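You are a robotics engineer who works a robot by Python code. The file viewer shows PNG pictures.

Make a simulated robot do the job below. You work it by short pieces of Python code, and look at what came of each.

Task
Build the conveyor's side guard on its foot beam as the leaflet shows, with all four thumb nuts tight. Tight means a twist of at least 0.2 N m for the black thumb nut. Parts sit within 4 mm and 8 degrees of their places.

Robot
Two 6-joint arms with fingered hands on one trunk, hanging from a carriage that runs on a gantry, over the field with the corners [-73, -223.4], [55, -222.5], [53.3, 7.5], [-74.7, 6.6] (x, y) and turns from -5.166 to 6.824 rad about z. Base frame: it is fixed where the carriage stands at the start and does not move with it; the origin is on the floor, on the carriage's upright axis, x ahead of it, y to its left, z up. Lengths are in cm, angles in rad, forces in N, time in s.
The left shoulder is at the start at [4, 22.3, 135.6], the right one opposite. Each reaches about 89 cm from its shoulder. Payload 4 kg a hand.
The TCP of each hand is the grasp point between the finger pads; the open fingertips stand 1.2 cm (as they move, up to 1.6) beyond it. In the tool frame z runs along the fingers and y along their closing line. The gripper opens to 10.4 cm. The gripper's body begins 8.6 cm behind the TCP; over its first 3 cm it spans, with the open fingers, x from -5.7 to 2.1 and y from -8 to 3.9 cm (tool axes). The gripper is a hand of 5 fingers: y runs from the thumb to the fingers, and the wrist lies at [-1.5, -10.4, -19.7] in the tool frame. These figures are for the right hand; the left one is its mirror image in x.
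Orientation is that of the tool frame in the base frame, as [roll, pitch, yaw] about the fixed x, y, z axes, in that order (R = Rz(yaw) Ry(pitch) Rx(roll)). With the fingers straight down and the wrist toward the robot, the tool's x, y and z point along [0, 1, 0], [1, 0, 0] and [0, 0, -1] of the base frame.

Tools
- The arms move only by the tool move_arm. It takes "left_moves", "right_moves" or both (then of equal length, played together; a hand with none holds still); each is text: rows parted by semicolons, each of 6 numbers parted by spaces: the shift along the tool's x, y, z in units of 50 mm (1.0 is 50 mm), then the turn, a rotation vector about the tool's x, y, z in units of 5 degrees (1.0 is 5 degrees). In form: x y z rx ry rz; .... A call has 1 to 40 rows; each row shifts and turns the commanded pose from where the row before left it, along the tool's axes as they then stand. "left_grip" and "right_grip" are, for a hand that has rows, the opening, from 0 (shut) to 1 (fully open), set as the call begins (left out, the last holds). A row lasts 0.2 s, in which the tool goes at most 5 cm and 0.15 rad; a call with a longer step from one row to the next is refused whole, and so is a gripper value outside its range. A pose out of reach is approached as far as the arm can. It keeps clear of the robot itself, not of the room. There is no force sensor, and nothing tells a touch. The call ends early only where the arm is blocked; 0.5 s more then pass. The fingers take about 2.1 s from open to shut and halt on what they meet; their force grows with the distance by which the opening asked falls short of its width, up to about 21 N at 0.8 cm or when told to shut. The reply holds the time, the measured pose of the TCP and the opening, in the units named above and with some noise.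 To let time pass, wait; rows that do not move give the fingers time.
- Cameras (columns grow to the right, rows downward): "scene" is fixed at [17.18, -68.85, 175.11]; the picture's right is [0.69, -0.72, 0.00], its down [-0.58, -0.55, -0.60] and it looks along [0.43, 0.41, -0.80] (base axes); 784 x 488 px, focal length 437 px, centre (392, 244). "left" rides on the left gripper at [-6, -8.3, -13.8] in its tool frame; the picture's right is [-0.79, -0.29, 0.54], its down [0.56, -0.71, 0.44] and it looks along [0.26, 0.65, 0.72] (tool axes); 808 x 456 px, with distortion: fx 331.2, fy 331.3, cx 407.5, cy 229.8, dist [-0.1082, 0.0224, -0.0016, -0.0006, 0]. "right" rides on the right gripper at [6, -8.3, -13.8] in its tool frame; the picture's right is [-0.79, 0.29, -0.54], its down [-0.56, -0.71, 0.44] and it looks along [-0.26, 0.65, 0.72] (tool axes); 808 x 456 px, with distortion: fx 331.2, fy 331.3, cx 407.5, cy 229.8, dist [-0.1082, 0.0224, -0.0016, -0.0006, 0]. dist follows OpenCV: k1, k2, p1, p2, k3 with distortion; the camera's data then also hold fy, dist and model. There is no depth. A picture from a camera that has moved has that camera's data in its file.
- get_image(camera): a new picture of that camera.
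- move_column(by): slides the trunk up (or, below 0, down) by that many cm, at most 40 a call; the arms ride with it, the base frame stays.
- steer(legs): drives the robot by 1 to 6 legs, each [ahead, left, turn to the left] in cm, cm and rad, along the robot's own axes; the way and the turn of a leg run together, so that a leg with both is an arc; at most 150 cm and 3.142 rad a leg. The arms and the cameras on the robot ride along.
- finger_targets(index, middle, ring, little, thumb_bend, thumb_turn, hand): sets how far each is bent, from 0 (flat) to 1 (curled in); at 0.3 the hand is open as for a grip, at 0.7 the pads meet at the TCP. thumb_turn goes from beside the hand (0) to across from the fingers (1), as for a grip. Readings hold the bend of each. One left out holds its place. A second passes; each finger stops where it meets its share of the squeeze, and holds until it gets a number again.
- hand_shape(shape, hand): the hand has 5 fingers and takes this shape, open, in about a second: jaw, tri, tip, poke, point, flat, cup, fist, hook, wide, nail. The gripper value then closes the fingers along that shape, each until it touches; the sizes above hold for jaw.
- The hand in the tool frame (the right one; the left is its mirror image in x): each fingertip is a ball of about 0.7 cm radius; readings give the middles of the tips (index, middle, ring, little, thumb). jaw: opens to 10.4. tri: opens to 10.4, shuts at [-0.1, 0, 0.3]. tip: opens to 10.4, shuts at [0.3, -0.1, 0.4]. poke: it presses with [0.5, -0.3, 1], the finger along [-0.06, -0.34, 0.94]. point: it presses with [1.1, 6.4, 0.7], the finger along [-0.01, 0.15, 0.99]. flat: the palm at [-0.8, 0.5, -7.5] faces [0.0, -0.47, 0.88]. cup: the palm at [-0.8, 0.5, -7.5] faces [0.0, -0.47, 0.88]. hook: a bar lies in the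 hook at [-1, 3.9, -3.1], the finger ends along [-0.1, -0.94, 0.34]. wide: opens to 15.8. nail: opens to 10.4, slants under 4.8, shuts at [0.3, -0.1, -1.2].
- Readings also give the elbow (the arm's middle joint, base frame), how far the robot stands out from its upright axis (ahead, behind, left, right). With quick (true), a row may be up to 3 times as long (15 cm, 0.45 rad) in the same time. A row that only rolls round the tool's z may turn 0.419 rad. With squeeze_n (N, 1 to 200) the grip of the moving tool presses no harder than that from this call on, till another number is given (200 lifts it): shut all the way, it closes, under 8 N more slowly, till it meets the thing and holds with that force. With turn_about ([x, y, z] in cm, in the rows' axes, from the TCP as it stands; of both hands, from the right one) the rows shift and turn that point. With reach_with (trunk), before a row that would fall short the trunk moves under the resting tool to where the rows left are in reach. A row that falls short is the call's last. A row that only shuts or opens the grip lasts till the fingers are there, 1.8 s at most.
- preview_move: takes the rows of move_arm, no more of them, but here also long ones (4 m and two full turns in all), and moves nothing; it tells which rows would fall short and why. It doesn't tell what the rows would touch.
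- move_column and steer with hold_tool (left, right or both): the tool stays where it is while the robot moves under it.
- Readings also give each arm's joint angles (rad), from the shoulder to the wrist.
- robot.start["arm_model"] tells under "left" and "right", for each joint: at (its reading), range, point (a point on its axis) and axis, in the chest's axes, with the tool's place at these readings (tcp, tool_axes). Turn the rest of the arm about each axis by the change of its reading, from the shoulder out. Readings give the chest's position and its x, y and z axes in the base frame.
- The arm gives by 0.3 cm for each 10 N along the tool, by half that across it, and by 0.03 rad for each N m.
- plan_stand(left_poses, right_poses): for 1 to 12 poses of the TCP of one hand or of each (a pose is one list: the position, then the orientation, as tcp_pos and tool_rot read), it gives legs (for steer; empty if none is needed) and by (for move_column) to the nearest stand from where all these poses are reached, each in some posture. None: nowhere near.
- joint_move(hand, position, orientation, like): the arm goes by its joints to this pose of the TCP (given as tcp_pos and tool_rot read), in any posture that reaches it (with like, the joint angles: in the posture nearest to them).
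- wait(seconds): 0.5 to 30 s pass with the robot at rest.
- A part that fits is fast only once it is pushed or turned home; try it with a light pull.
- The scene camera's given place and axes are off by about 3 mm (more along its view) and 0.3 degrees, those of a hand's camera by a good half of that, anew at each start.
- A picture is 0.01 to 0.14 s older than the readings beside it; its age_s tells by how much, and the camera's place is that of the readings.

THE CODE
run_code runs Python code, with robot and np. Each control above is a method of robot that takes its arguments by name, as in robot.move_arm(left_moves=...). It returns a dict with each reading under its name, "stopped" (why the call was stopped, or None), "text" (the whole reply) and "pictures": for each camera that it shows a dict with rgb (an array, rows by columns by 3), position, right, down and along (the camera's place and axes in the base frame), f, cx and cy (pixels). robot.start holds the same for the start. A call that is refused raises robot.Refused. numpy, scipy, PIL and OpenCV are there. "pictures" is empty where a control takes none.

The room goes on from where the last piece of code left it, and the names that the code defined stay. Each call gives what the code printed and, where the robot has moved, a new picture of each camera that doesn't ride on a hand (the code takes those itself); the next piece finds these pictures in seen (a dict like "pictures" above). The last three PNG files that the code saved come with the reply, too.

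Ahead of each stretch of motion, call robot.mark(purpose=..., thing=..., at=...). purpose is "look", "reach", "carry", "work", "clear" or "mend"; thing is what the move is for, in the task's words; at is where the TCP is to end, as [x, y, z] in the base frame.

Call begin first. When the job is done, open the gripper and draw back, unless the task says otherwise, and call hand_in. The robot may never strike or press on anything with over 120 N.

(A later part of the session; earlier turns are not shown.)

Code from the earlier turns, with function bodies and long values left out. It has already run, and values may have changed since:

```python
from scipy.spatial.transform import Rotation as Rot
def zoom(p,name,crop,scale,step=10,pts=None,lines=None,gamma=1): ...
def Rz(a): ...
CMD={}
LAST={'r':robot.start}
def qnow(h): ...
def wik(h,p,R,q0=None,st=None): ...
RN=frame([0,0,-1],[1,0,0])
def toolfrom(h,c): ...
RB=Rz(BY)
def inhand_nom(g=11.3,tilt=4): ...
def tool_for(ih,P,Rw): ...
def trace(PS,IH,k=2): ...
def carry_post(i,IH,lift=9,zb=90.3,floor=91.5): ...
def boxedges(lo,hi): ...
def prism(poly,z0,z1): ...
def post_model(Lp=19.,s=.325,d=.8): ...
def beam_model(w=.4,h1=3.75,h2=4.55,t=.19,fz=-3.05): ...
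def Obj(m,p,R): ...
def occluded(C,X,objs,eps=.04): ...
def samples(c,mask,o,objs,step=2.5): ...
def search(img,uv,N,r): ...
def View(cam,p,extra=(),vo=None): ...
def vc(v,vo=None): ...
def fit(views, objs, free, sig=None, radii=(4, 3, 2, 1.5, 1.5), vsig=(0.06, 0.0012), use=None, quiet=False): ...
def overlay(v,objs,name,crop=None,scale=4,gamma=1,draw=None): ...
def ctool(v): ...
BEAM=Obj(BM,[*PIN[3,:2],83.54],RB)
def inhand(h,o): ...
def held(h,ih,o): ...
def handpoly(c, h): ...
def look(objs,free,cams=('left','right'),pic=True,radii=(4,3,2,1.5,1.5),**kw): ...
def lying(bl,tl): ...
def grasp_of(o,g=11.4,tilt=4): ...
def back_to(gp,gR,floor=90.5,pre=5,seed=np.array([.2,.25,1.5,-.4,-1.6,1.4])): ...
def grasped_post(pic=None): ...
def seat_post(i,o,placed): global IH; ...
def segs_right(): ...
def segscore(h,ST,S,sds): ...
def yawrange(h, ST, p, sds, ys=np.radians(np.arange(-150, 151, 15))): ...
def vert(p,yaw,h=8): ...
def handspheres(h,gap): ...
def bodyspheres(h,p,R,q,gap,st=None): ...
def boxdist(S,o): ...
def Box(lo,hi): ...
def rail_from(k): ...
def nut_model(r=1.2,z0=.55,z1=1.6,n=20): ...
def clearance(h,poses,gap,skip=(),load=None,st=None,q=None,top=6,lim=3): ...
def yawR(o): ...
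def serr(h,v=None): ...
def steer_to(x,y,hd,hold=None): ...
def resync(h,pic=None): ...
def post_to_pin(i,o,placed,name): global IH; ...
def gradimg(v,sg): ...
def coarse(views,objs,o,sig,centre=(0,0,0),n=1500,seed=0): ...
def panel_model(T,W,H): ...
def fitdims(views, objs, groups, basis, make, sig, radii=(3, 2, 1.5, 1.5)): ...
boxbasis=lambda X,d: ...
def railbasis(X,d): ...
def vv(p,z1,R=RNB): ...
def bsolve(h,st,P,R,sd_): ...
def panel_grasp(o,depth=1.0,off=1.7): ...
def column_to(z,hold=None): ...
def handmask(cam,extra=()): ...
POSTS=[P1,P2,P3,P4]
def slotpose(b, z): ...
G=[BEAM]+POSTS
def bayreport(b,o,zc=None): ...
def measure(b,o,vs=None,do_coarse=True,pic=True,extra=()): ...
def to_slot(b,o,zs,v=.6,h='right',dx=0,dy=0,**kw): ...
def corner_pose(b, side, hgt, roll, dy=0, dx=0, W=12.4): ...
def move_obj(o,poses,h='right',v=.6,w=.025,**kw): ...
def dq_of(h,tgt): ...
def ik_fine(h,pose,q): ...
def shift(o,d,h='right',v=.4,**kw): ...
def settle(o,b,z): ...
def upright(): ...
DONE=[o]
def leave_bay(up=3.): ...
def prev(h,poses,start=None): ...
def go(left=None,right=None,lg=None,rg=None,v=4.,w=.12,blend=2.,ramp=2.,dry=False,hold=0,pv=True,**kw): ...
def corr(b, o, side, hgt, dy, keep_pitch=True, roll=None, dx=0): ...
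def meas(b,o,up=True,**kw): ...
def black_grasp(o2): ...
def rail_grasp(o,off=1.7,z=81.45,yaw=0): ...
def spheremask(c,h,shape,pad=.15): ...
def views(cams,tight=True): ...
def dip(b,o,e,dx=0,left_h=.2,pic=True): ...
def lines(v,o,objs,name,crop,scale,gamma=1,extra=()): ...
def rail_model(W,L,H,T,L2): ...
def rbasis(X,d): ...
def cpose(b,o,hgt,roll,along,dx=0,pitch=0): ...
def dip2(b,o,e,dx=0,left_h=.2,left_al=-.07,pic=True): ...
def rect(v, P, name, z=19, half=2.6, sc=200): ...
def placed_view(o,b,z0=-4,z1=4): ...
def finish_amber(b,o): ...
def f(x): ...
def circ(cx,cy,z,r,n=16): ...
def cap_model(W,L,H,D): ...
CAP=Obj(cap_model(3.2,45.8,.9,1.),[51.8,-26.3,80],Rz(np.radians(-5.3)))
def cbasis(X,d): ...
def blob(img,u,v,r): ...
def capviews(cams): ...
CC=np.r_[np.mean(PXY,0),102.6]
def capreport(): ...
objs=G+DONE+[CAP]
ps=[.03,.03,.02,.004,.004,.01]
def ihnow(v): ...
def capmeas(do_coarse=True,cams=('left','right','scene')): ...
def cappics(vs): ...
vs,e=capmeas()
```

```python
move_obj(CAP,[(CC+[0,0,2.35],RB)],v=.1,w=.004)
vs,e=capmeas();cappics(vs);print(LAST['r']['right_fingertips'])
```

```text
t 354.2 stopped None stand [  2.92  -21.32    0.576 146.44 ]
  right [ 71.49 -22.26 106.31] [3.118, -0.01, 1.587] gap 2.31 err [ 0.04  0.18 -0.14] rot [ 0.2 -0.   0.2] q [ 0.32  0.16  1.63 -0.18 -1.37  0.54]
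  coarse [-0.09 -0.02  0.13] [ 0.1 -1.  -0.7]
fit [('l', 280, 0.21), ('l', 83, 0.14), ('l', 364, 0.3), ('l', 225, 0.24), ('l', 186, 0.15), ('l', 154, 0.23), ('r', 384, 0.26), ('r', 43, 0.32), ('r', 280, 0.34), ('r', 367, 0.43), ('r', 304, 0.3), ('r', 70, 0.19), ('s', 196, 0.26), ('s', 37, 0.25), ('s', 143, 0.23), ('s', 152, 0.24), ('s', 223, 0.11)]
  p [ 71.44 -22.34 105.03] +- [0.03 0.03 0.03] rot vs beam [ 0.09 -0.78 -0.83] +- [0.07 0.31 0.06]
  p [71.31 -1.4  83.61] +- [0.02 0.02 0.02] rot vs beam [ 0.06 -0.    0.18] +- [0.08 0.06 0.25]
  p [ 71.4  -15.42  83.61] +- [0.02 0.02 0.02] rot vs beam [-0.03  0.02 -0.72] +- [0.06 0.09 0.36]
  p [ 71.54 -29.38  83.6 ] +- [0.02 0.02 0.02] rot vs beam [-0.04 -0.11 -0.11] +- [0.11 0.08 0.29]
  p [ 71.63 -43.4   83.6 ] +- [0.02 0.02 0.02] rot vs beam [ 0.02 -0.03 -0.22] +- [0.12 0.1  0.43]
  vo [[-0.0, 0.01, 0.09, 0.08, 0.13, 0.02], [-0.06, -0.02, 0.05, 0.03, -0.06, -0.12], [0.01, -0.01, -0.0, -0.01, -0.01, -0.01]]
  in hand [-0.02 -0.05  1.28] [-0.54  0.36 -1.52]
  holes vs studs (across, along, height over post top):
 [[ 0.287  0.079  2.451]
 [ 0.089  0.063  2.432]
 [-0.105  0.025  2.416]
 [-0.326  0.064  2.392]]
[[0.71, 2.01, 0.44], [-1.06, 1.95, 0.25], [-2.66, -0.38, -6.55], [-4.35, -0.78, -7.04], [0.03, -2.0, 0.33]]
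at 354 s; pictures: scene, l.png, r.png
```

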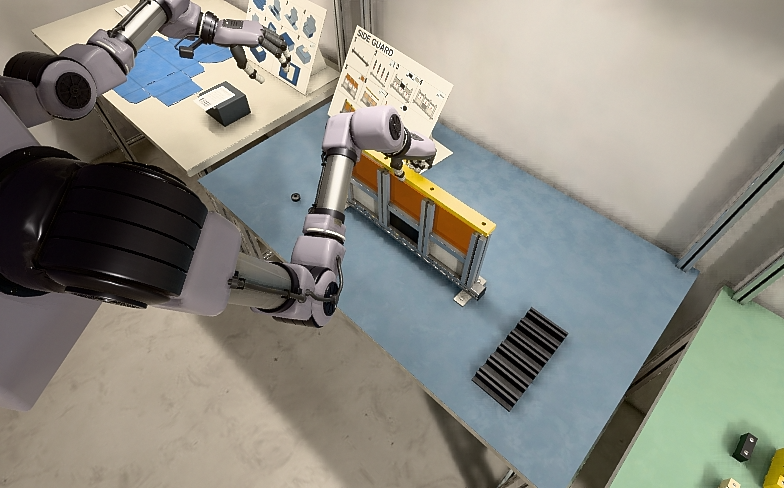

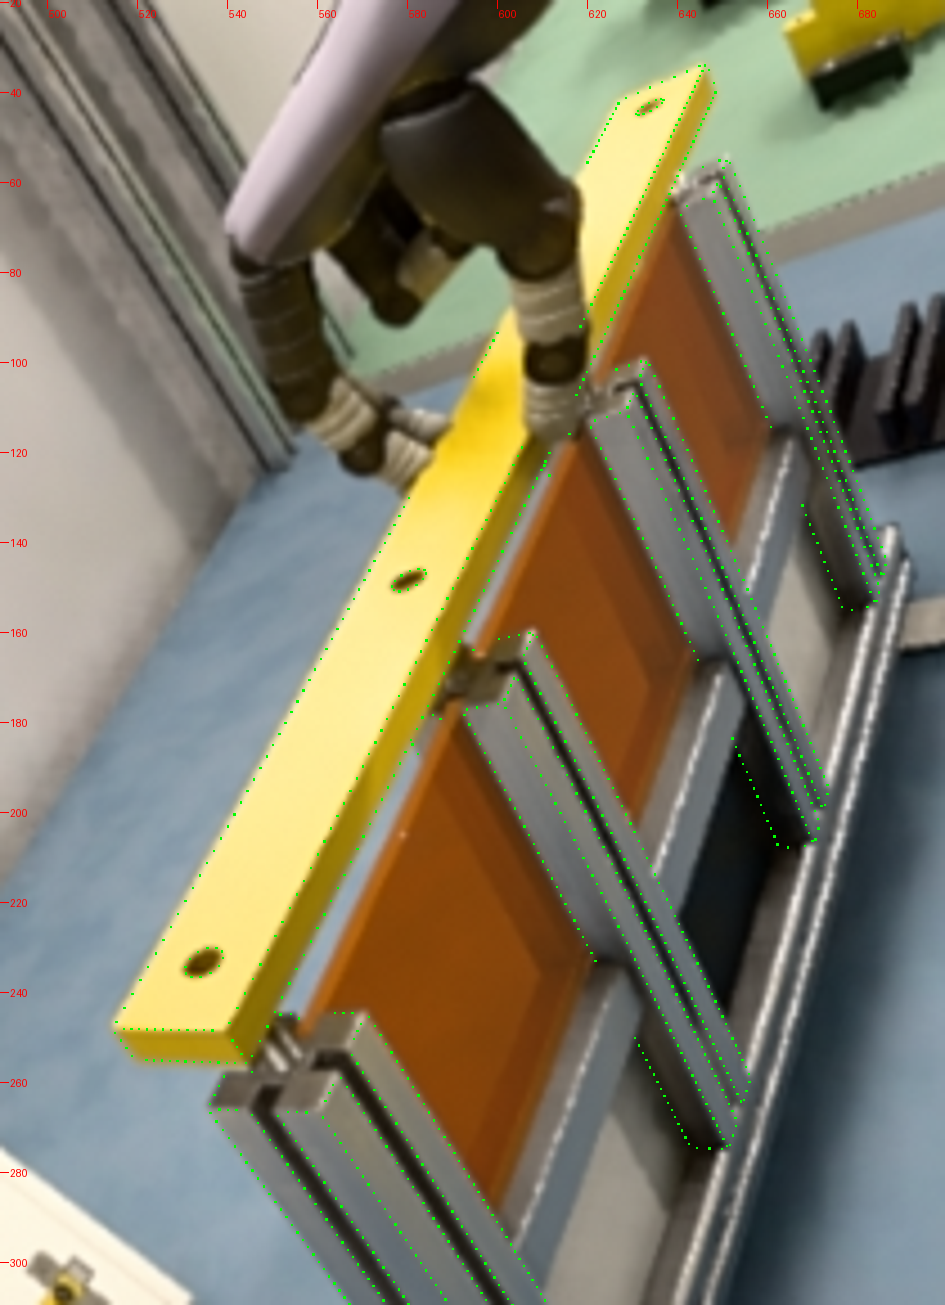

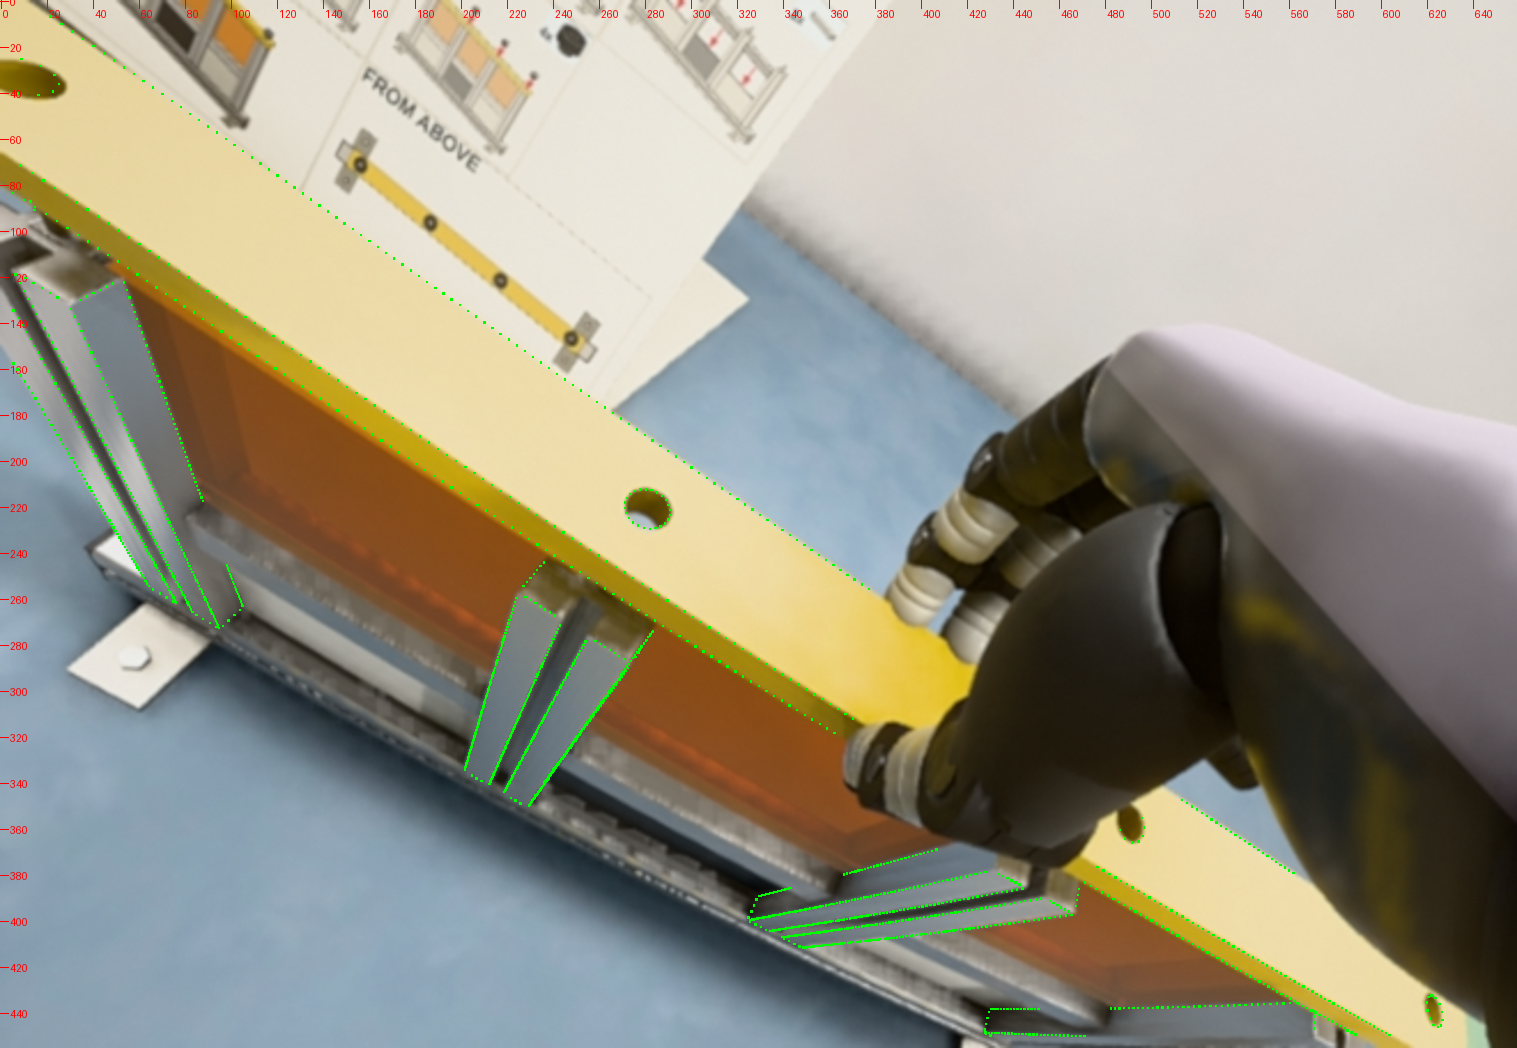

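```python
def quickih():
    v2=capviews(('right',));v2[0]['vo']=vs[1]['vo'].copy();im=v2[0]['p']['rgb']
    print('   holes px',blob(im,282,222,14)[0].round(2),blob(im,623,435,7)[0].round(2),'tips',LAST['r']['right_fingertips'][:2],LAST['r']['right_fingertips'][4],'q',qnow('right'))
quickih()
for k in range(2):
    r=robot.move_arm(right_moves='0 0 0 0 0 0; 0 0 0 0 0 0');LAST['r']=r;print(r['clock']);quickih()
```

```text
holes px [281.72 220.86] [624.26 434.05] tips [[0.71, 2.01, 0.44], [-1.06, 1.95, 0.25]] [0.03, -2.0, 0.33] q [ 0.325  0.161  1.628 -0.176 -1.374  0.539]
354.6
   holes px [281.65 221.04] [623.96 433.92] tips [[0.71, 2.01, 0.44], [-1.06, 1.95, 0.25]] [0.03, -2.0, 0.33] q [ 0.325  0.161  1.628 -0.176 -1.374  0.539]
355.1
   holes px [281.53 221.21] [624.35 433.95] tips [[0.71, 2.01, 0.44], [-1.06, 1.95, 0.25]] [0.03, -2.0, 0.33] q [ 0.325  0.161  1.628 -0.176 -1.374  0.539]
at 355 s; pictures: scene
```

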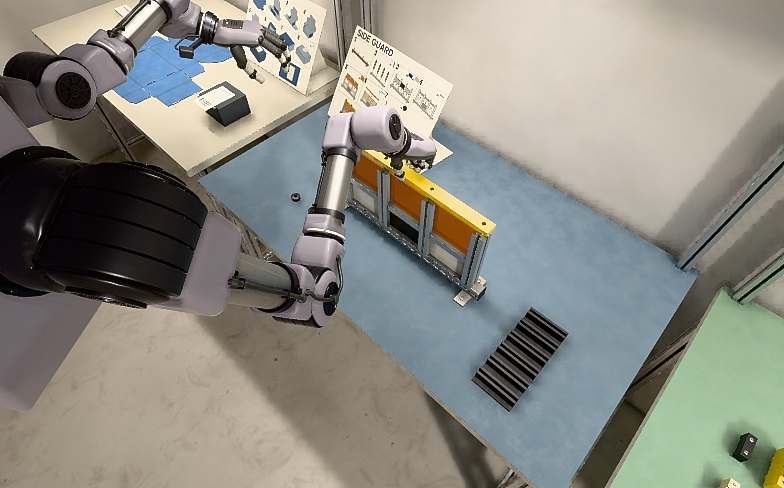

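```python
vs,e=capmeas()
print(dq_of('right',tool_for(inhand('right',CAP),CC+[0,0,2.15],RB)).round(1))
```

```text
coarse [-0.03 -0.08  0.02] [-0.  -0.9  0.2]
fit [('l', 279, 0.2), ('l', 83, 0.15), ('l', 366, 0.3), ('l', 227, 0.24), ('l', 184, 0.15), ('l', 156, 0.21), ('r', 384, 0.26), ('r', 43, 0.28), ('r', 277, 0.34), ('r', 367, 0.43), ('r', 306, 0.28), ('r', 71, 0.17), ('s', 200, 0.31), ('s', 37, 0.22), ('s', 141, 0.22), ('s', 152, 0.24), ('s', 223, 0.11)]
  p [ 71.44 -22.36 105.02] +- [0.03 0.03 0.03] rot vs beam [ 0.04 -0.89 -0.75] +- [0.07 0.31 0.06]
  p [71.31 -1.41 83.61] +- [0.02 0.02 0.02] rot vs beam [0.06 0.01 0.11] +- [0.08 0.07 0.25]
  p [ 71.4  -15.42  83.61] +- [0.02 0.02 0.02] rot vs beam [-0.04  0.01 -0.7 ] +- [0.06 0.09 0.36]
  p [ 71.54 -29.38  83.6 ] +- [0.02 0.02 0.02] rot vs beam [-0.04 -0.12 -0.13] +- [0.12 0.08 0.29]
  p [ 71.63 -43.4   83.6 ] +- [0.02 0.02 0.02] rot vs beam [ 0.02 -0.04 -0.19] +- [0.12 0.1  0.43]
  vo [[-0.0, 0.01, 0.09, 0.08, 0.13, 0.02], [-0.06, -0.02, 0.04, 0.03, -0.05, -0.12], [0.01, -0.01, -0.0, -0.01, -0.01, -0.01]]
  in hand [-0.02 -0.05  1.28] [-0.56  0.25 -1.43]
  holes vs studs (across, along, height over post top):
 [[ 0.254  0.069  2.433]
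 [ 0.078  0.046  2.421]
 [-0.097  0.011  2.417]
 [-0.3    0.052  2.404]]
[  5.4   7.8 -10.3  22.6  -4.5 -13.1]
at 355 s; pictures: none, as the robot has not moved
```

```python
Rt_=Rz(np.radians(.42))@CAP['R']
move_obj(CAP,[(CC+[0,0,2.22],Rt_)],v=.04,w=.0012)
vs,e=capmeas();print(LAST['r']['right_fingertips'])
```

```text
t 357.6 stopped None stand [  2.92  -21.32    0.576 146.44 ]
  right [ 71.51 -22.55 106.15] [3.114, -0.005, 1.594] gap 2.31 err [ 0.03 -0.06 -0.1 ] rot [-0.  -0.3  0.2] q [ 0.32  0.16  1.63 -0.18 -1.36  0.53]
  coarse [-0.06 -0.26 -0.07] [0.2 0.3 0.7]
fit [('l', 277, 0.29), ('l', 83, 0.15), ('l', 365, 0.29), ('l', 224, 0.25), ('l', 185, 0.14), ('l', 154, 0.24), ('r', 377, 0.21), ('r', 43, 0.39), ('r', 268, 0.32), ('r', 365, 0.37), ('r', 307, 0.33), ('r', 53, 0.21), ('s', 183, 0.29), ('s', 37, 0.21), ('s', 142, 0.22), ('s', 152, 0.22), ('s', 220, 0.11)]
  p [ 71.45 -22.6  104.82] +- [0.03 0.03 0.03] rot vs beam [ 0.12 -0.84  0.09] +- [0.07 0.31 0.06]
  p [71.31 -1.41 83.61] +- [0.02 0.02 0.02] rot vs beam [ 0.05 -0.04  0.08] +- [0.08 0.07 0.26]
  p [ 71.4  -15.4   83.61] +- [0.02 0.02 0.02] rot vs beam [ 0.01 -0.04 -0.45] +- [0.06 0.08 0.35]
  p [ 71.54 -29.38  83.6 ] +- [0.02 0.02 0.02] rot vs beam [-0.04 -0.1  -0.19] +- [0.11 0.08 0.29]
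  p [ 71.64 -43.39  83.6 ] +- [0.02 0.02 0.02] rot vs beam [ 0.02 -0.08 -0.31] +- [0.12 0.1  0.44]
  vo [[0.03, 0.02, 0.09, 0.08, 0.16, 0.01], [0.06, -0.06, -0.02, 0.1, -0.08, -0.11], [-0.0, -0.01, 0.0, -0.01, -0.01, -0.01]]
  in hand [-0.08 -0.07  1.11] [-0.25  0.69 -1.  ]
  holes vs studs (across, along, height over post top):
 [[-0.035 -0.174  2.256]
 [ 0.001 -0.197  2.229]
 [ 0.003 -0.236  2.211]
 [ 0.028 -0.2    2.182]]
[[0.71, 2.01, 0.44], [-0.94, 1.94, 0.3], [-2.66, -0.38, -6.55], [-4.35, -0.78, -7.04], [-0.05, -1.99, 0.31]]
at 358 s; pictures: scene
```

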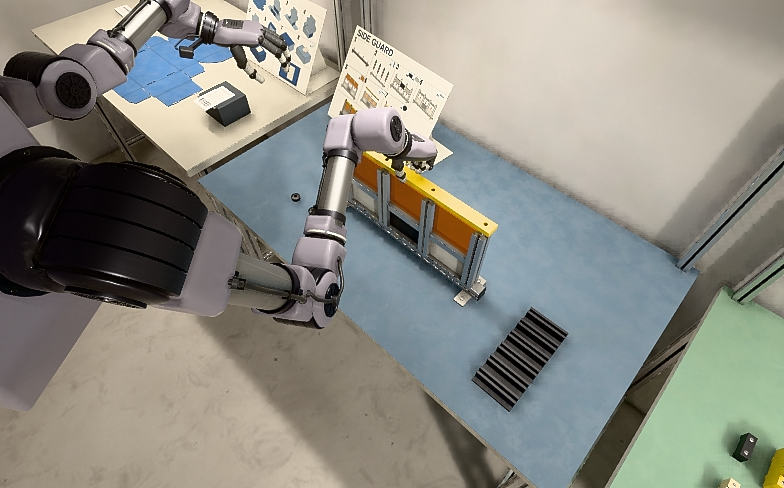

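```python
shift(CAP,np.array([0,.06,-.03]),v=.05)
vs,e=capmeas();print(LAST['r']['right_fingertips'])
if np.hypot(e[:,0],e[:,1]).max()<.135:
    shift(CAP,np.array([0,0,-.55]),v=.12)
    vs,e=capmeas();cappics(vs)
```

```text
dq mrad [ 0.7 -1.7 -1.7 -1.7  1.1 -0. ]
t 358.3 stopped None stand [  2.92  -21.33    0.576 146.44 ]
  right [ 71.65 -22.55 106.12] [3.116, -0.008, 1.591] gap 2.31 err [ 0.17 -0.12 -0.1 ] rot [ 0.1 -0.2  0. ] q [ 0.32  0.16  1.62 -0.18 -1.36  0.54]
  coarse [ 0.04 -0.14  0.08] [-0.2 -0.5  0.2]
fit [('l', 274, 0.25), ('l', 83, 0.13), ('l', 363, 0.28), ('l', 224, 0.23), ('l', 185, 0.15), ('l', 156, 0.22), ('r', 382, 0.25), ('r', 43, 0.29), ('r', 273, 0.3), ('r', 370, 0.39), ('r', 308, 0.26), ('r', 59, 0.18), ('s', 189, 0.26), ('s', 37, 0.27), ('s', 142, 0.23), ('s', 152, 0.24), ('s', 219, 0.11)]
  p [ 71.51 -22.58 104.84] +- [0.03 0.03 0.03] rot vs beam [ 0.03 -0.91  0.27] +- [0.07 0.31 0.06]
  p [71.31 -1.41 83.61] +- [0.02 0.02 0.02] rot vs beam [0.1  0.01 0.02] +- [0.08 0.07 0.26]
  p [ 71.4  -15.41  83.61] +- [0.02 0.02 0.02] rot vs beam [-0.05 -0.   -0.56] +- [0.06 0.08 0.35]
  p [ 71.53 -29.39  83.6 ] +- [0.02 0.02 0.02] rot vs beam [-0.02 -0.1  -0.2 ] +- [0.11 0.08 0.28]
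  p [ 71.63 -43.4   83.6 ] +- [0.02 0.02 0.02] rot vs beam [ 0.05 -0.06 -0.18] +- [0.12 0.1  0.43]
  vo [[-0.0, 0.01, 0.07, 0.07, 0.13, 0.01], [-0.12, -0.03, 0.08, 0.0, 0.02, -0.09], [0.01, -0.01, -0.01, -0.01, -0.01, -0.01]]
  in hand [ 0.02 -0.03  1.33] [-0.29  0.45 -0.5 ]
  holes vs studs (across, along, height over post top):
 [[-0.065 -0.13   2.246]
 [ 0.022 -0.181  2.236]
 [ 0.096 -0.194  2.24 ]
 [ 0.155 -0.158  2.234]]
[[0.71, 2.01, 0.44], [-0.94, 1.94, 0.3], [-2.66, -0.38, -6.55], [-4.35, -0.78, -7.04], [-0.05, -1.99, 0.31]]
at 358 s; pictures: scene
```

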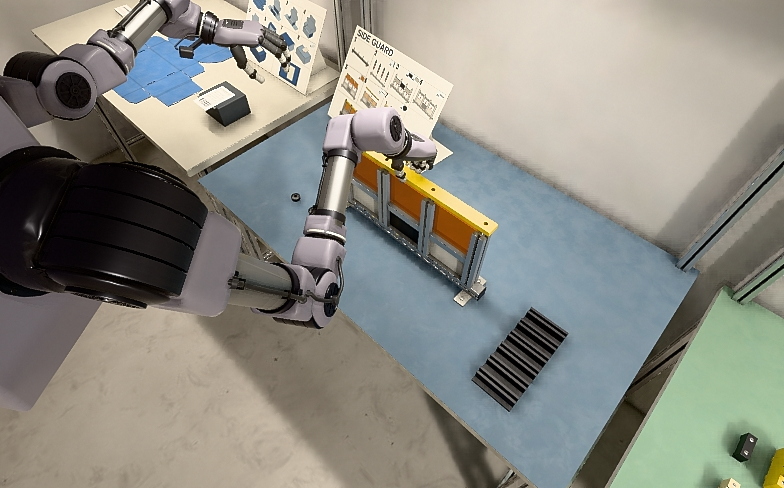

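```python
shift(CAP,np.array([-.045,.15,-.03]),v=.06)
vs,e=capmeas();print(LAST['r']['right_fingertips'])
if np.hypot(e[:,0],e[:,1]).max()<.145:
    shift(CAP,np.array([0,0,-.55]),v=.12)
    vs,e=capmeas();cappics(vs)
```

```text
dq mrad [ 1.  -4.5 -1.7 -4.4  0.7 -0.3]
t 359.5 stopped None stand [  2.92  -21.32    0.576 146.44 ]
  right [ 71.46 -22.39 106.11] [3.117, -0.006, 1.591] gap 2.31 err [ 0.02 -0.11 -0.08] rot [ 0.  -0.1  0. ] q [ 0.32  0.16  1.62 -0.18 -1.36  0.54]
  coarse [ 0.13  0.07 -0.09] [-0.4 -0.9  0.1]
fit [('l', 275, 0.26), ('l', 83, 0.14), ('l', 361, 0.3), ('l', 218, 0.25), ('l', 186, 0.16), ('l', 152, 0.22), ('r', 382, 0.27), ('r', 43, 0.33), ('r', 279, 0.33), ('r', 311, 0.41), ('r', 309, 0.29), ('r', 52, 0.2), ('s', 196, 0.29), ('s', 37, 0.31), ('s', 142, 0.24), ('s', 153, 0.25), ('s', 222, 0.12)]
  p [ 71.47 -22.34 104.73] +- [0.03 0.03 0.03] rot vs beam [-0.38 -0.9   0.52] +- [0.07 0.32 0.06]
  p [71.32 -1.41 83.61] +- [0.02 0.02 0.02] rot vs beam [0.07 0.03 0.02] +- [0.08 0.07 0.26]
  p [ 71.4  -15.4   83.61] +- [0.02 0.02 0.02] rot vs beam [-0.03  0.04 -0.38] +- [0.07 0.08 0.39]
  p [ 71.53 -29.39  83.6 ] +- [0.02 0.02 0.02] rot vs beam [-0.06 -0.1  -0.19] +- [0.11 0.08 0.28]
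  p [ 71.63 -43.4   83.6 ] +- [0.02 0.02 0.02] rot vs beam [ 0.02 -0.07 -0.15] +- [0.12 0.1  0.44]
  vo [[-0.03, 0.02, 0.08, 0.07, 0.11, 0.02], [-0.08, 0.11, 0.05, 0.03, 0.01, 0.03], [0.0, -0.01, -0.01, -0.02, -0.01, -0.03]]
  in hand [-0.1  -0.16  1.33] [-0.78  0.47 -0.19]
  holes vs studs (across, along, height over post top):
 [[-0.208  0.095  1.977]
 [-0.062  0.047  2.07 ]
 [ 0.085  0.03   2.175]
 [ 0.208  0.071  2.267]]
[[0.71, 2.01, 0.44], [-0.94, 1.94, 0.3], [-2.66, -0.38, -6.55], [-4.35, -0.78, -7.04], [-0.05, -1.99, 0.31]]
at 360 s; pictures: scene
```

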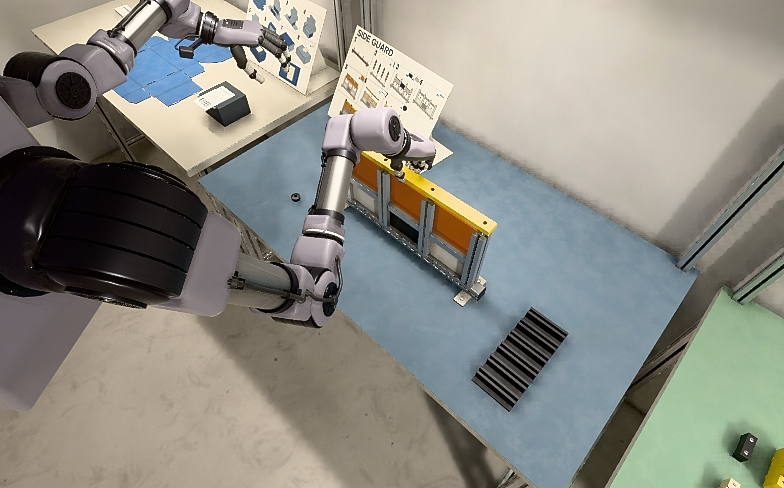

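```python
Rt_=Rz(np.radians(-.25))@CAP['R']
move_obj(CAP,[(CAP['p']+[0,-.02,-.05],Rt_),(CAP['p']+[0,-.03,-.38],Rt_)],v=.06,w=.0012)
vs,e=capmeas();print(LAST['r']['right_fingertips']);cappics(vs)
```

```text
t 362.0 stopped None stand [  2.92  -21.33    0.576 146.44 ]
  right [ 71.39 -22.41 105.73] [3.117, -0.006, 1.591] gap 2.35 err [-0.05 -0.1  -0.08] rot [ 0.  -0.1  0.3] q [ 0.32  0.16  1.62 -0.18 -1.35  0.54]
  coarse [-0.04 -0.01 -0.02] [ 0.6 -0.6 -0.1]
fit [('l', 275, 0.31), ('l', 83, 0.15), ('l', 364, 0.29), ('l', 215, 0.24), ('l', 184, 0.14), ('l', 155, 0.23), ('r', 379, 0.24), ('r', 43, 0.36), ('r', 273, 0.31), ('r', 371, 0.45), ('r', 307, 0.32), ('r', 65, 0.17), ('s', 196, 0.25), ('s', 37, 0.26), ('s', 142, 0.22), ('s', 151, 0.25), ('s', 220, 0.12)]
  p [ 71.35 -22.35 104.37] +- [0.03 0.03 0.03] rot vs beam [ 0.28 -0.72  0.09] +- [0.07 0.31 0.06]
  p [71.31 -1.41 83.61] +- [0.02 0.02 0.02] rot vs beam [ 0.04 -0.03  0.05] +- [0.08 0.06 0.26]
  p [ 71.4  -15.41  83.61] +- [0.02 0.02 0.02] rot vs beam [-0.07 -0.   -0.83] +- [0.06 0.08 0.36]
  p [ 71.55 -29.37  83.6 ] +- [0.02 0.02 0.02] rot vs beam [-0.09 -0.15 -0.18] +- [0.12 0.08 0.28]
  p [ 71.63 -43.39  83.6 ] +- [0.02 0.02 0.02] rot vs beam [-0.02 -0.05 -0.2 ] +- [0.12 0.1  0.43]
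  vo [[0.01, 0.01, 0.1, 0.09, 0.13, 0.01], [0.0, 0.05, -0.03, 0.1, -0.04, -0.06], [-0.0, -0.01, -0.0, -0.01, -0.0, -0.01]]
  in hand [-0.09 -0.16  1.2 ] [-0.12  0.71 -0.81]
  holes vs studs (across, along, height over post top):
 [[-0.142  0.069  1.864]
 [-0.113  0.03   1.794]
 [-0.082 -0.008  1.741]
 [-0.08   0.035  1.671]]
[[0.71, 2.01, 0.44], [-0.94, 1.94, 0.3], [-2.66, -0.38, -6.55], [-4.35, -0.78, -7.04], [-0.05, -1.99, 0.31]]
at 362 s; pictures: scene, l.png, r.png
```

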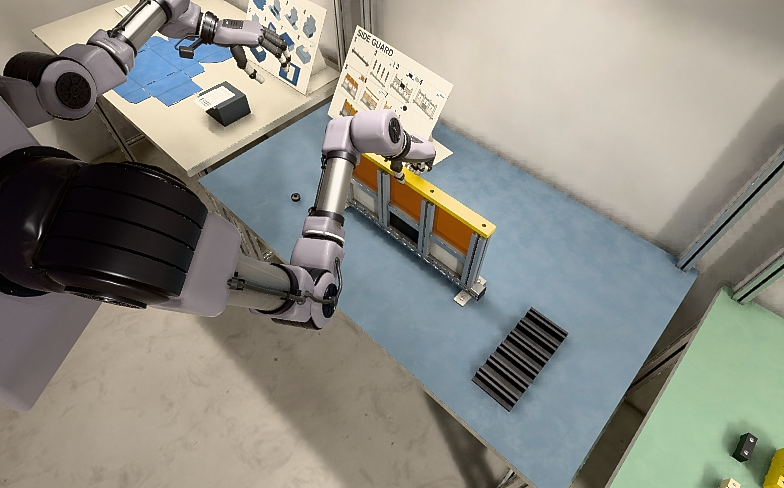

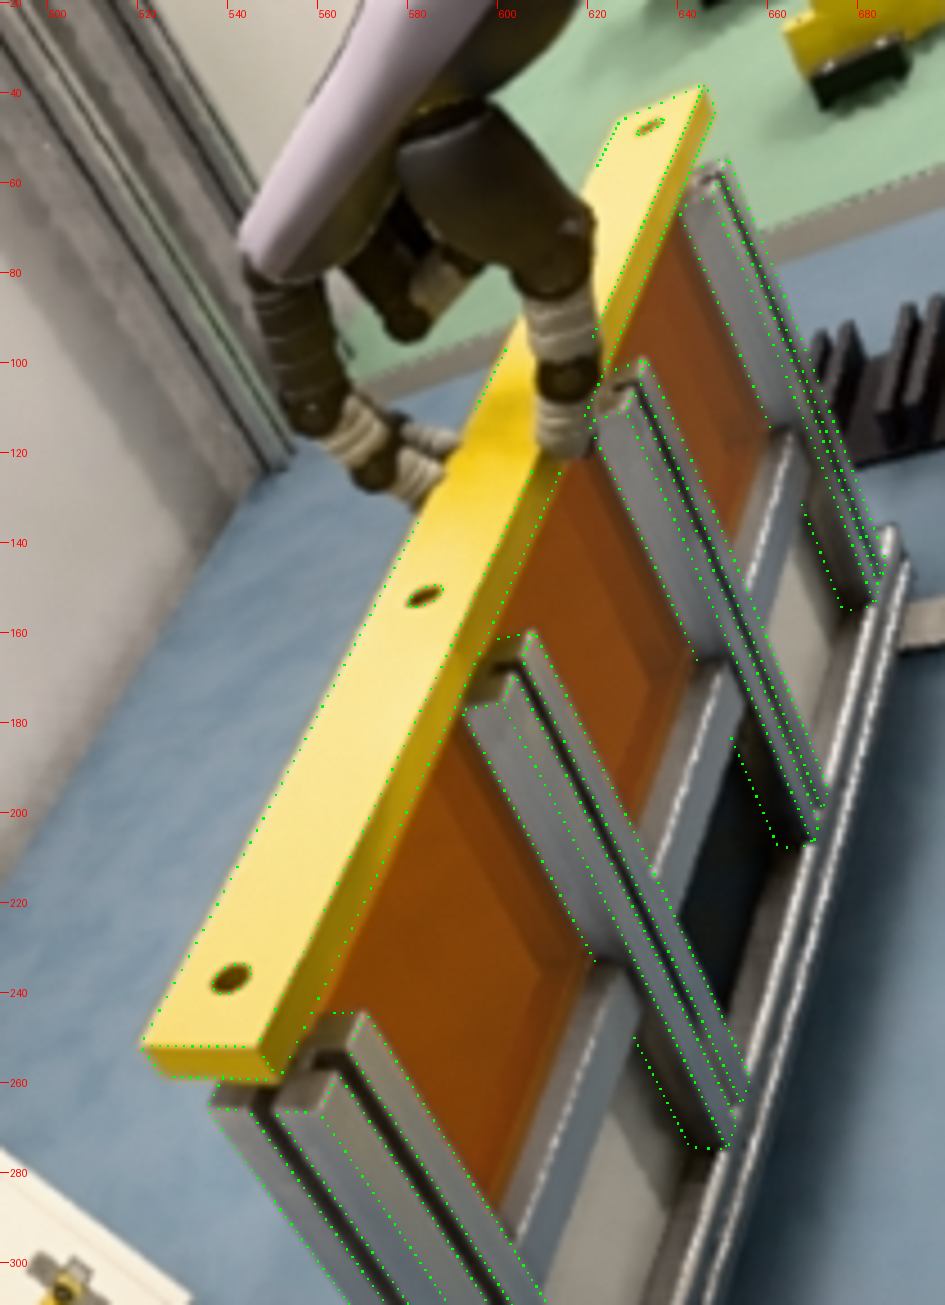

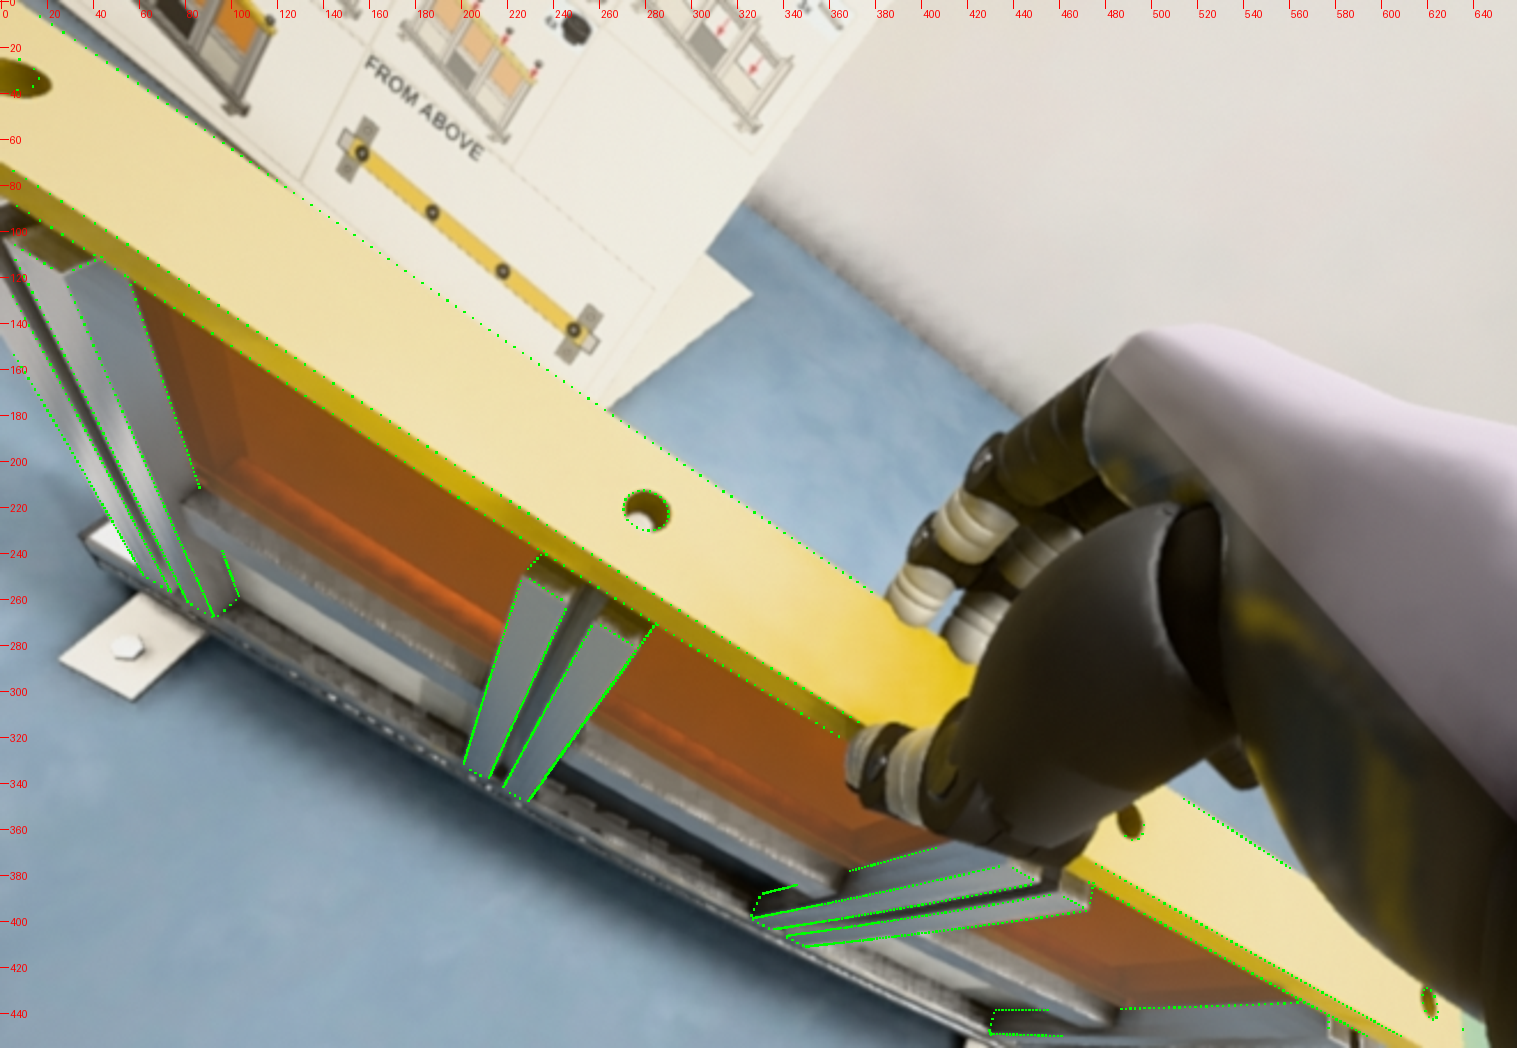

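```python
p,R=CMD['right'];ih=inhand('right',CAP)
go(right=[(p+[.1,-.02,-.1],R),(p+[.1,-.02,-.7],R)],v=.15,blend=.1);held('right',ih,CAP)
vs,e=capmeas()
if e[:,2].max()<1.35:
    shift(CAP,np.array([-e[:,0].mean()*.5,-e[:,1].mean()*.5,-e[:,2].mean()-.03]),v=.3)
    vs,e=capmeas()
cappics(vs)
```

```text
t 363.6 stopped None stand [  2.92  -21.32    0.576 146.44 ]
  right [ 71.61 -22.31 104.99] [3.117, -0.006, 1.591] gap 2.35 err [ 0.07  0.02 -0.12] rot [ 0.  -0.1  0.3] q [ 0.31  0.16  1.6  -0.18 -1.33  0.54]
  coarse [ 0.23 -0.17 -0.09] [-0.2 -1.1 -0.1]
fit [('l', 273, 0.29), ('l', 83, 0.15), ('l', 362, 0.29), ('l', 221, 0.25), ('l', 182, 0.13), ('l', 151, 0.23), ('r', 381, 0.25), ('r', 44, 0.35), ('r', 262, 0.29), ('r', 371, 0.42), ('r', 310, 0.33), ('r', 43, 0.2), ('s', 191, 0.22), ('s', 37, 0.24), ('s', 141, 0.22), ('s', 150, 0.23), ('s', 215, 0.11)]
  p [ 71.52 -22.39 103.67] +- [0.03 0.03 0.03] rot vs beam [ 0.27 -0.73  0.04] +- [0.07 0.31 0.05]
  p [71.32 -1.41 83.61] +- [0.02 0.02 0.02] rot vs beam [0.08 0.01 0.03] +- [0.08 0.07 0.26]
  p [ 71.4  -15.42  83.61] +- [0.02 0.02 0.02] rot vs beam [-0.    0.05 -0.8 ] +- [0.06 0.08 0.35]
  p [ 71.55 -29.38  83.6 ] +- [0.02 0.02 0.02] rot vs beam [-0.04 -0.16 -0.2 ] +- [0.12 0.08 0.28]
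  p [ 71.63 -43.39  83.6 ] +- [0.02 0.02 0.02] rot vs beam [ 0.03 -0.06 -0.29] +- [0.13 0.11 0.44]
  vo [[0.01, 0.0, 0.09, 0.08, 0.13, 0.01], [-0.1, 0.04, -0.04, 0.09, 0.01, -0.03], [0.0, -0.01, -0.0, -0.02, -0.01, -0.03]]
  in hand [ 0.01 -0.19  1.26] [-0.17  0.71 -0.81]
  holes vs studs (across, along, height over post top):
 [[ 0.027  0.048  1.16 ]
 [ 0.047  0.024  1.098]
 [ 0.084 -0.027  1.042]
 [ 0.076  0.015  0.975]]
  dq mrad [ -9.6  -3.1 -23.1  -5.1  31.7   7.8]
t 365.1 stopped None stand [  2.93  -21.33    0.576 146.45 ]
  right [ 71.52 -22.48 104.08] [3.113, -0.007, 1.594] gap 2.36 err [ 0.01 -0.14  0.07] rot [ 0.1 -0.3  0.4] q [ 0.3   0.15  1.58 -0.19 -1.3   0.55]
  coarse [-0.1  -0.04  0.24] [-0.3 -0.   0.1]
fit [('l', 257, 0.3), ('l', 83, 0.16), ('l', 343, 0.29), ('l', 214, 0.25), ('l', 179, 0.14), ('l', 147, 0.24), ('r', 373, 0.23), ('r', 44, 0.25), ('r', 255, 0.28), ('r', 373, 0.47), ('r', 305, 0.33), ('r', 40, 0.19), ('s', 175, 0.25), ('s', 37, 0.22), ('s', 138, 0.21), ('s', 145, 0.22), ('s', 209, 0.12)]
  p [ 71.44 -22.35 102.88] +- [0.02 0.02 0.03] rot vs beam [0.08 0.64 0.12] +- [0.07 0.29 0.06]
  p [71.31 -1.41 83.6 ] +- [0.02 0.02 0.02] rot vs beam [ 0.02 -0.05  0.05] +- [0.09 0.07 0.26]
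  p [ 71.39 -15.41  83.6 ] +- [0.02 0.02 0.02] rot vs beam [-0.07 -0.06 -0.91] +- [0.07 0.08 0.35]
  p [ 71.54 -29.38  83.6 ] +- [0.02 0.02 0.02] rot vs beam [-0.03 -0.17 -0.23] +- [0.12 0.08 0.28]
  p [ 71.63 -43.39  83.6 ] +- [0.02 0.02 0.02] rot vs beam [ 0.   -0.09 -0.27] +- [0.13 0.11 0.44]
  vo [[-0.0, -0.0, 0.07, 0.07, 0.14, 0.01], [0.05, -0.03, 0.08, 0.06, -0.1, -0.08], [-0.0, -0.01, -0.0, -0.01, -0.0, -0.01]]
  in hand [-0.1  -0.04  1.14] [-0.34  2.06 -0.83]
  holes vs studs (across, along, height over post top):
 [[-0.049  0.063  0.308]
 [ 0.003  0.036  0.288]
 [ 0.016  0.016  0.274]
 [ 0.032  0.039  0.255]]
at 365 s; pictures: scene, l.png, r.png
```

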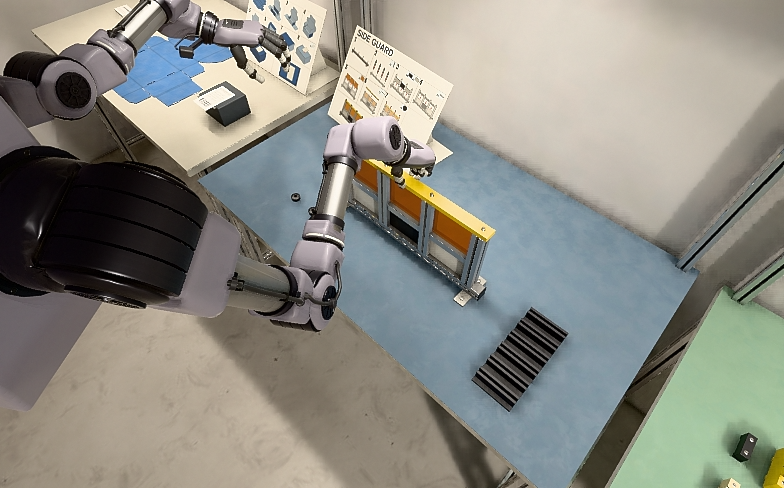

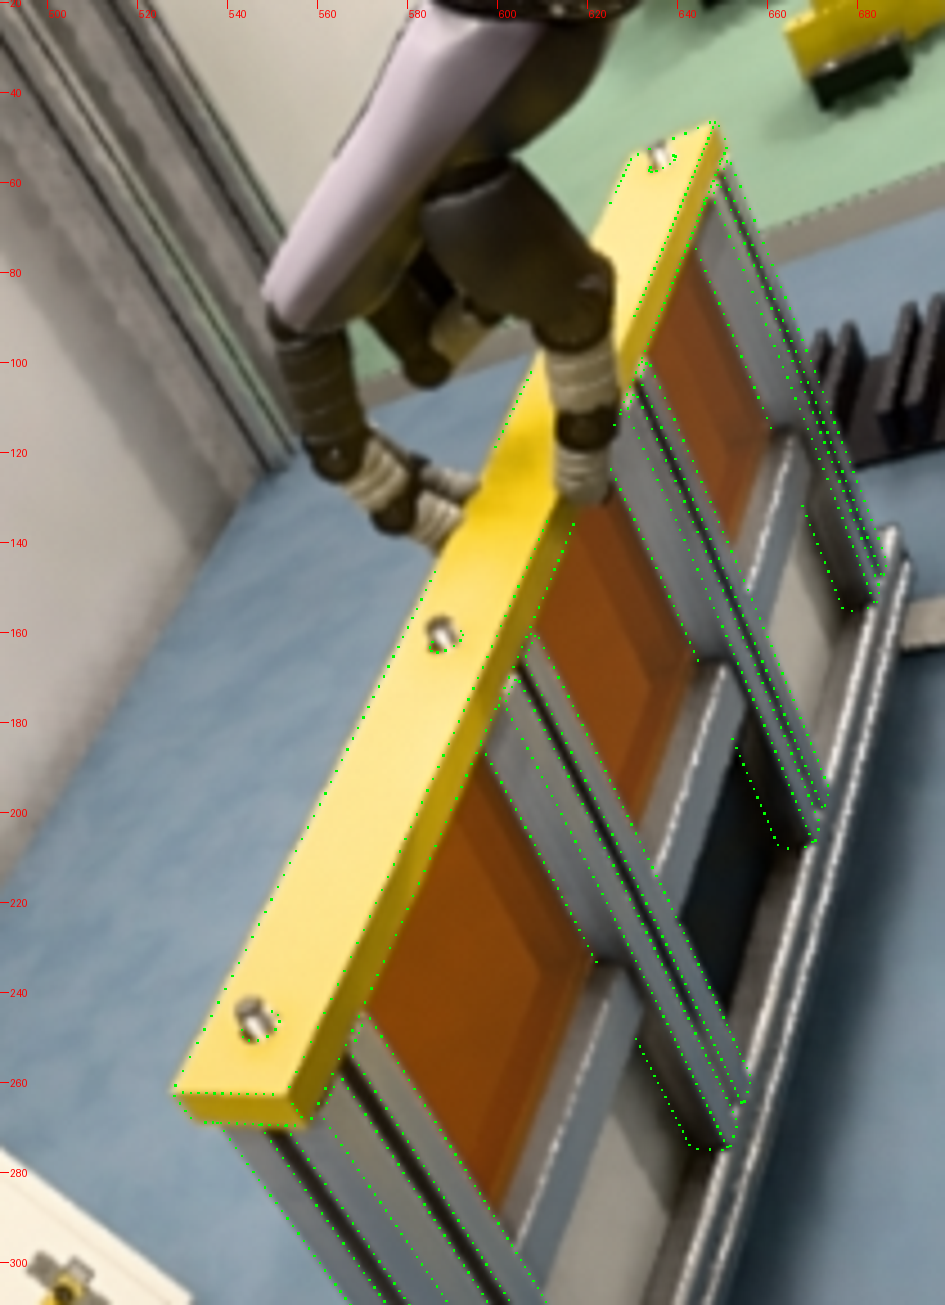

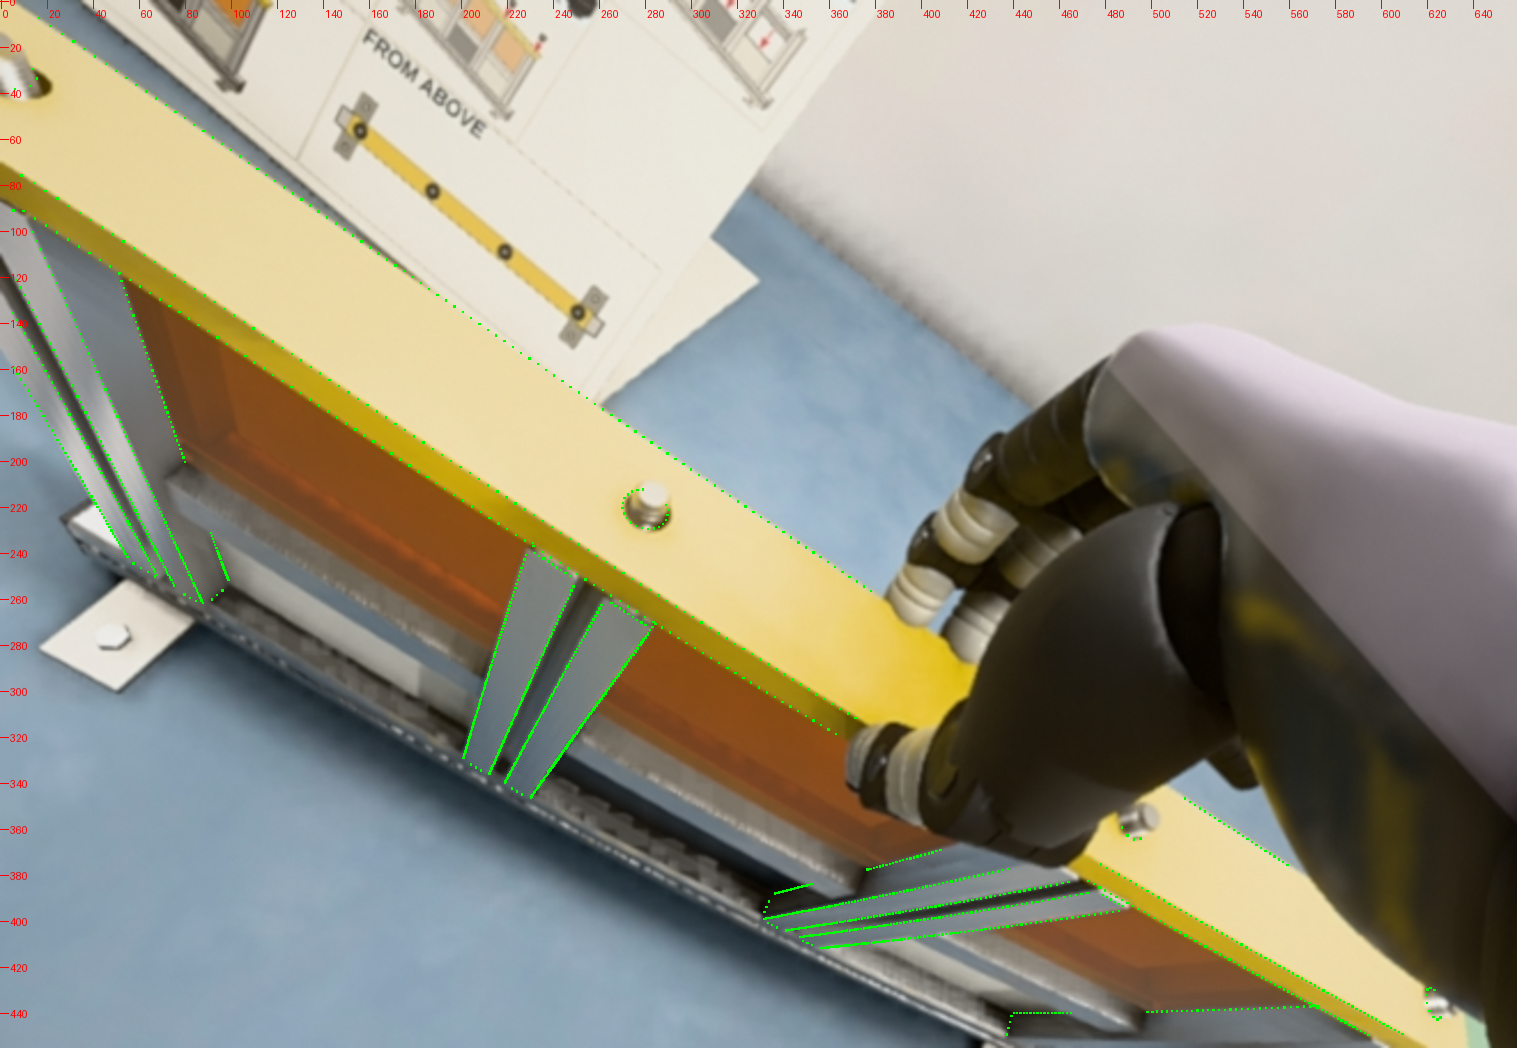

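```python
zoom(vs[1]['p'],'a.png',(420,340,520,420),12,10,gamma=.8);zoom(vs[1]['p'],'b.png',(205,195,305,295),11,10,gamma=.8);zoom(vs[0]['p'],'c.png',(520,230,590,290),16,10,gamma=.8)
print(toolfrom('right',vs[1]['p'])[0],CMD['right'][0],qnow('right'),wik('right',*CMD['right'],qnow('right'))[0])
```

```text
[ 71.45  -22.264 104.019] [ 71.511 -22.337 104.013] [ 0.305  0.154  1.58  -0.187 -1.304  0.55 ] [ 0.308  0.15   1.572 -0.195 -1.303  0.555]
at 365 s; pictures: a.png, b.png, c.png
```

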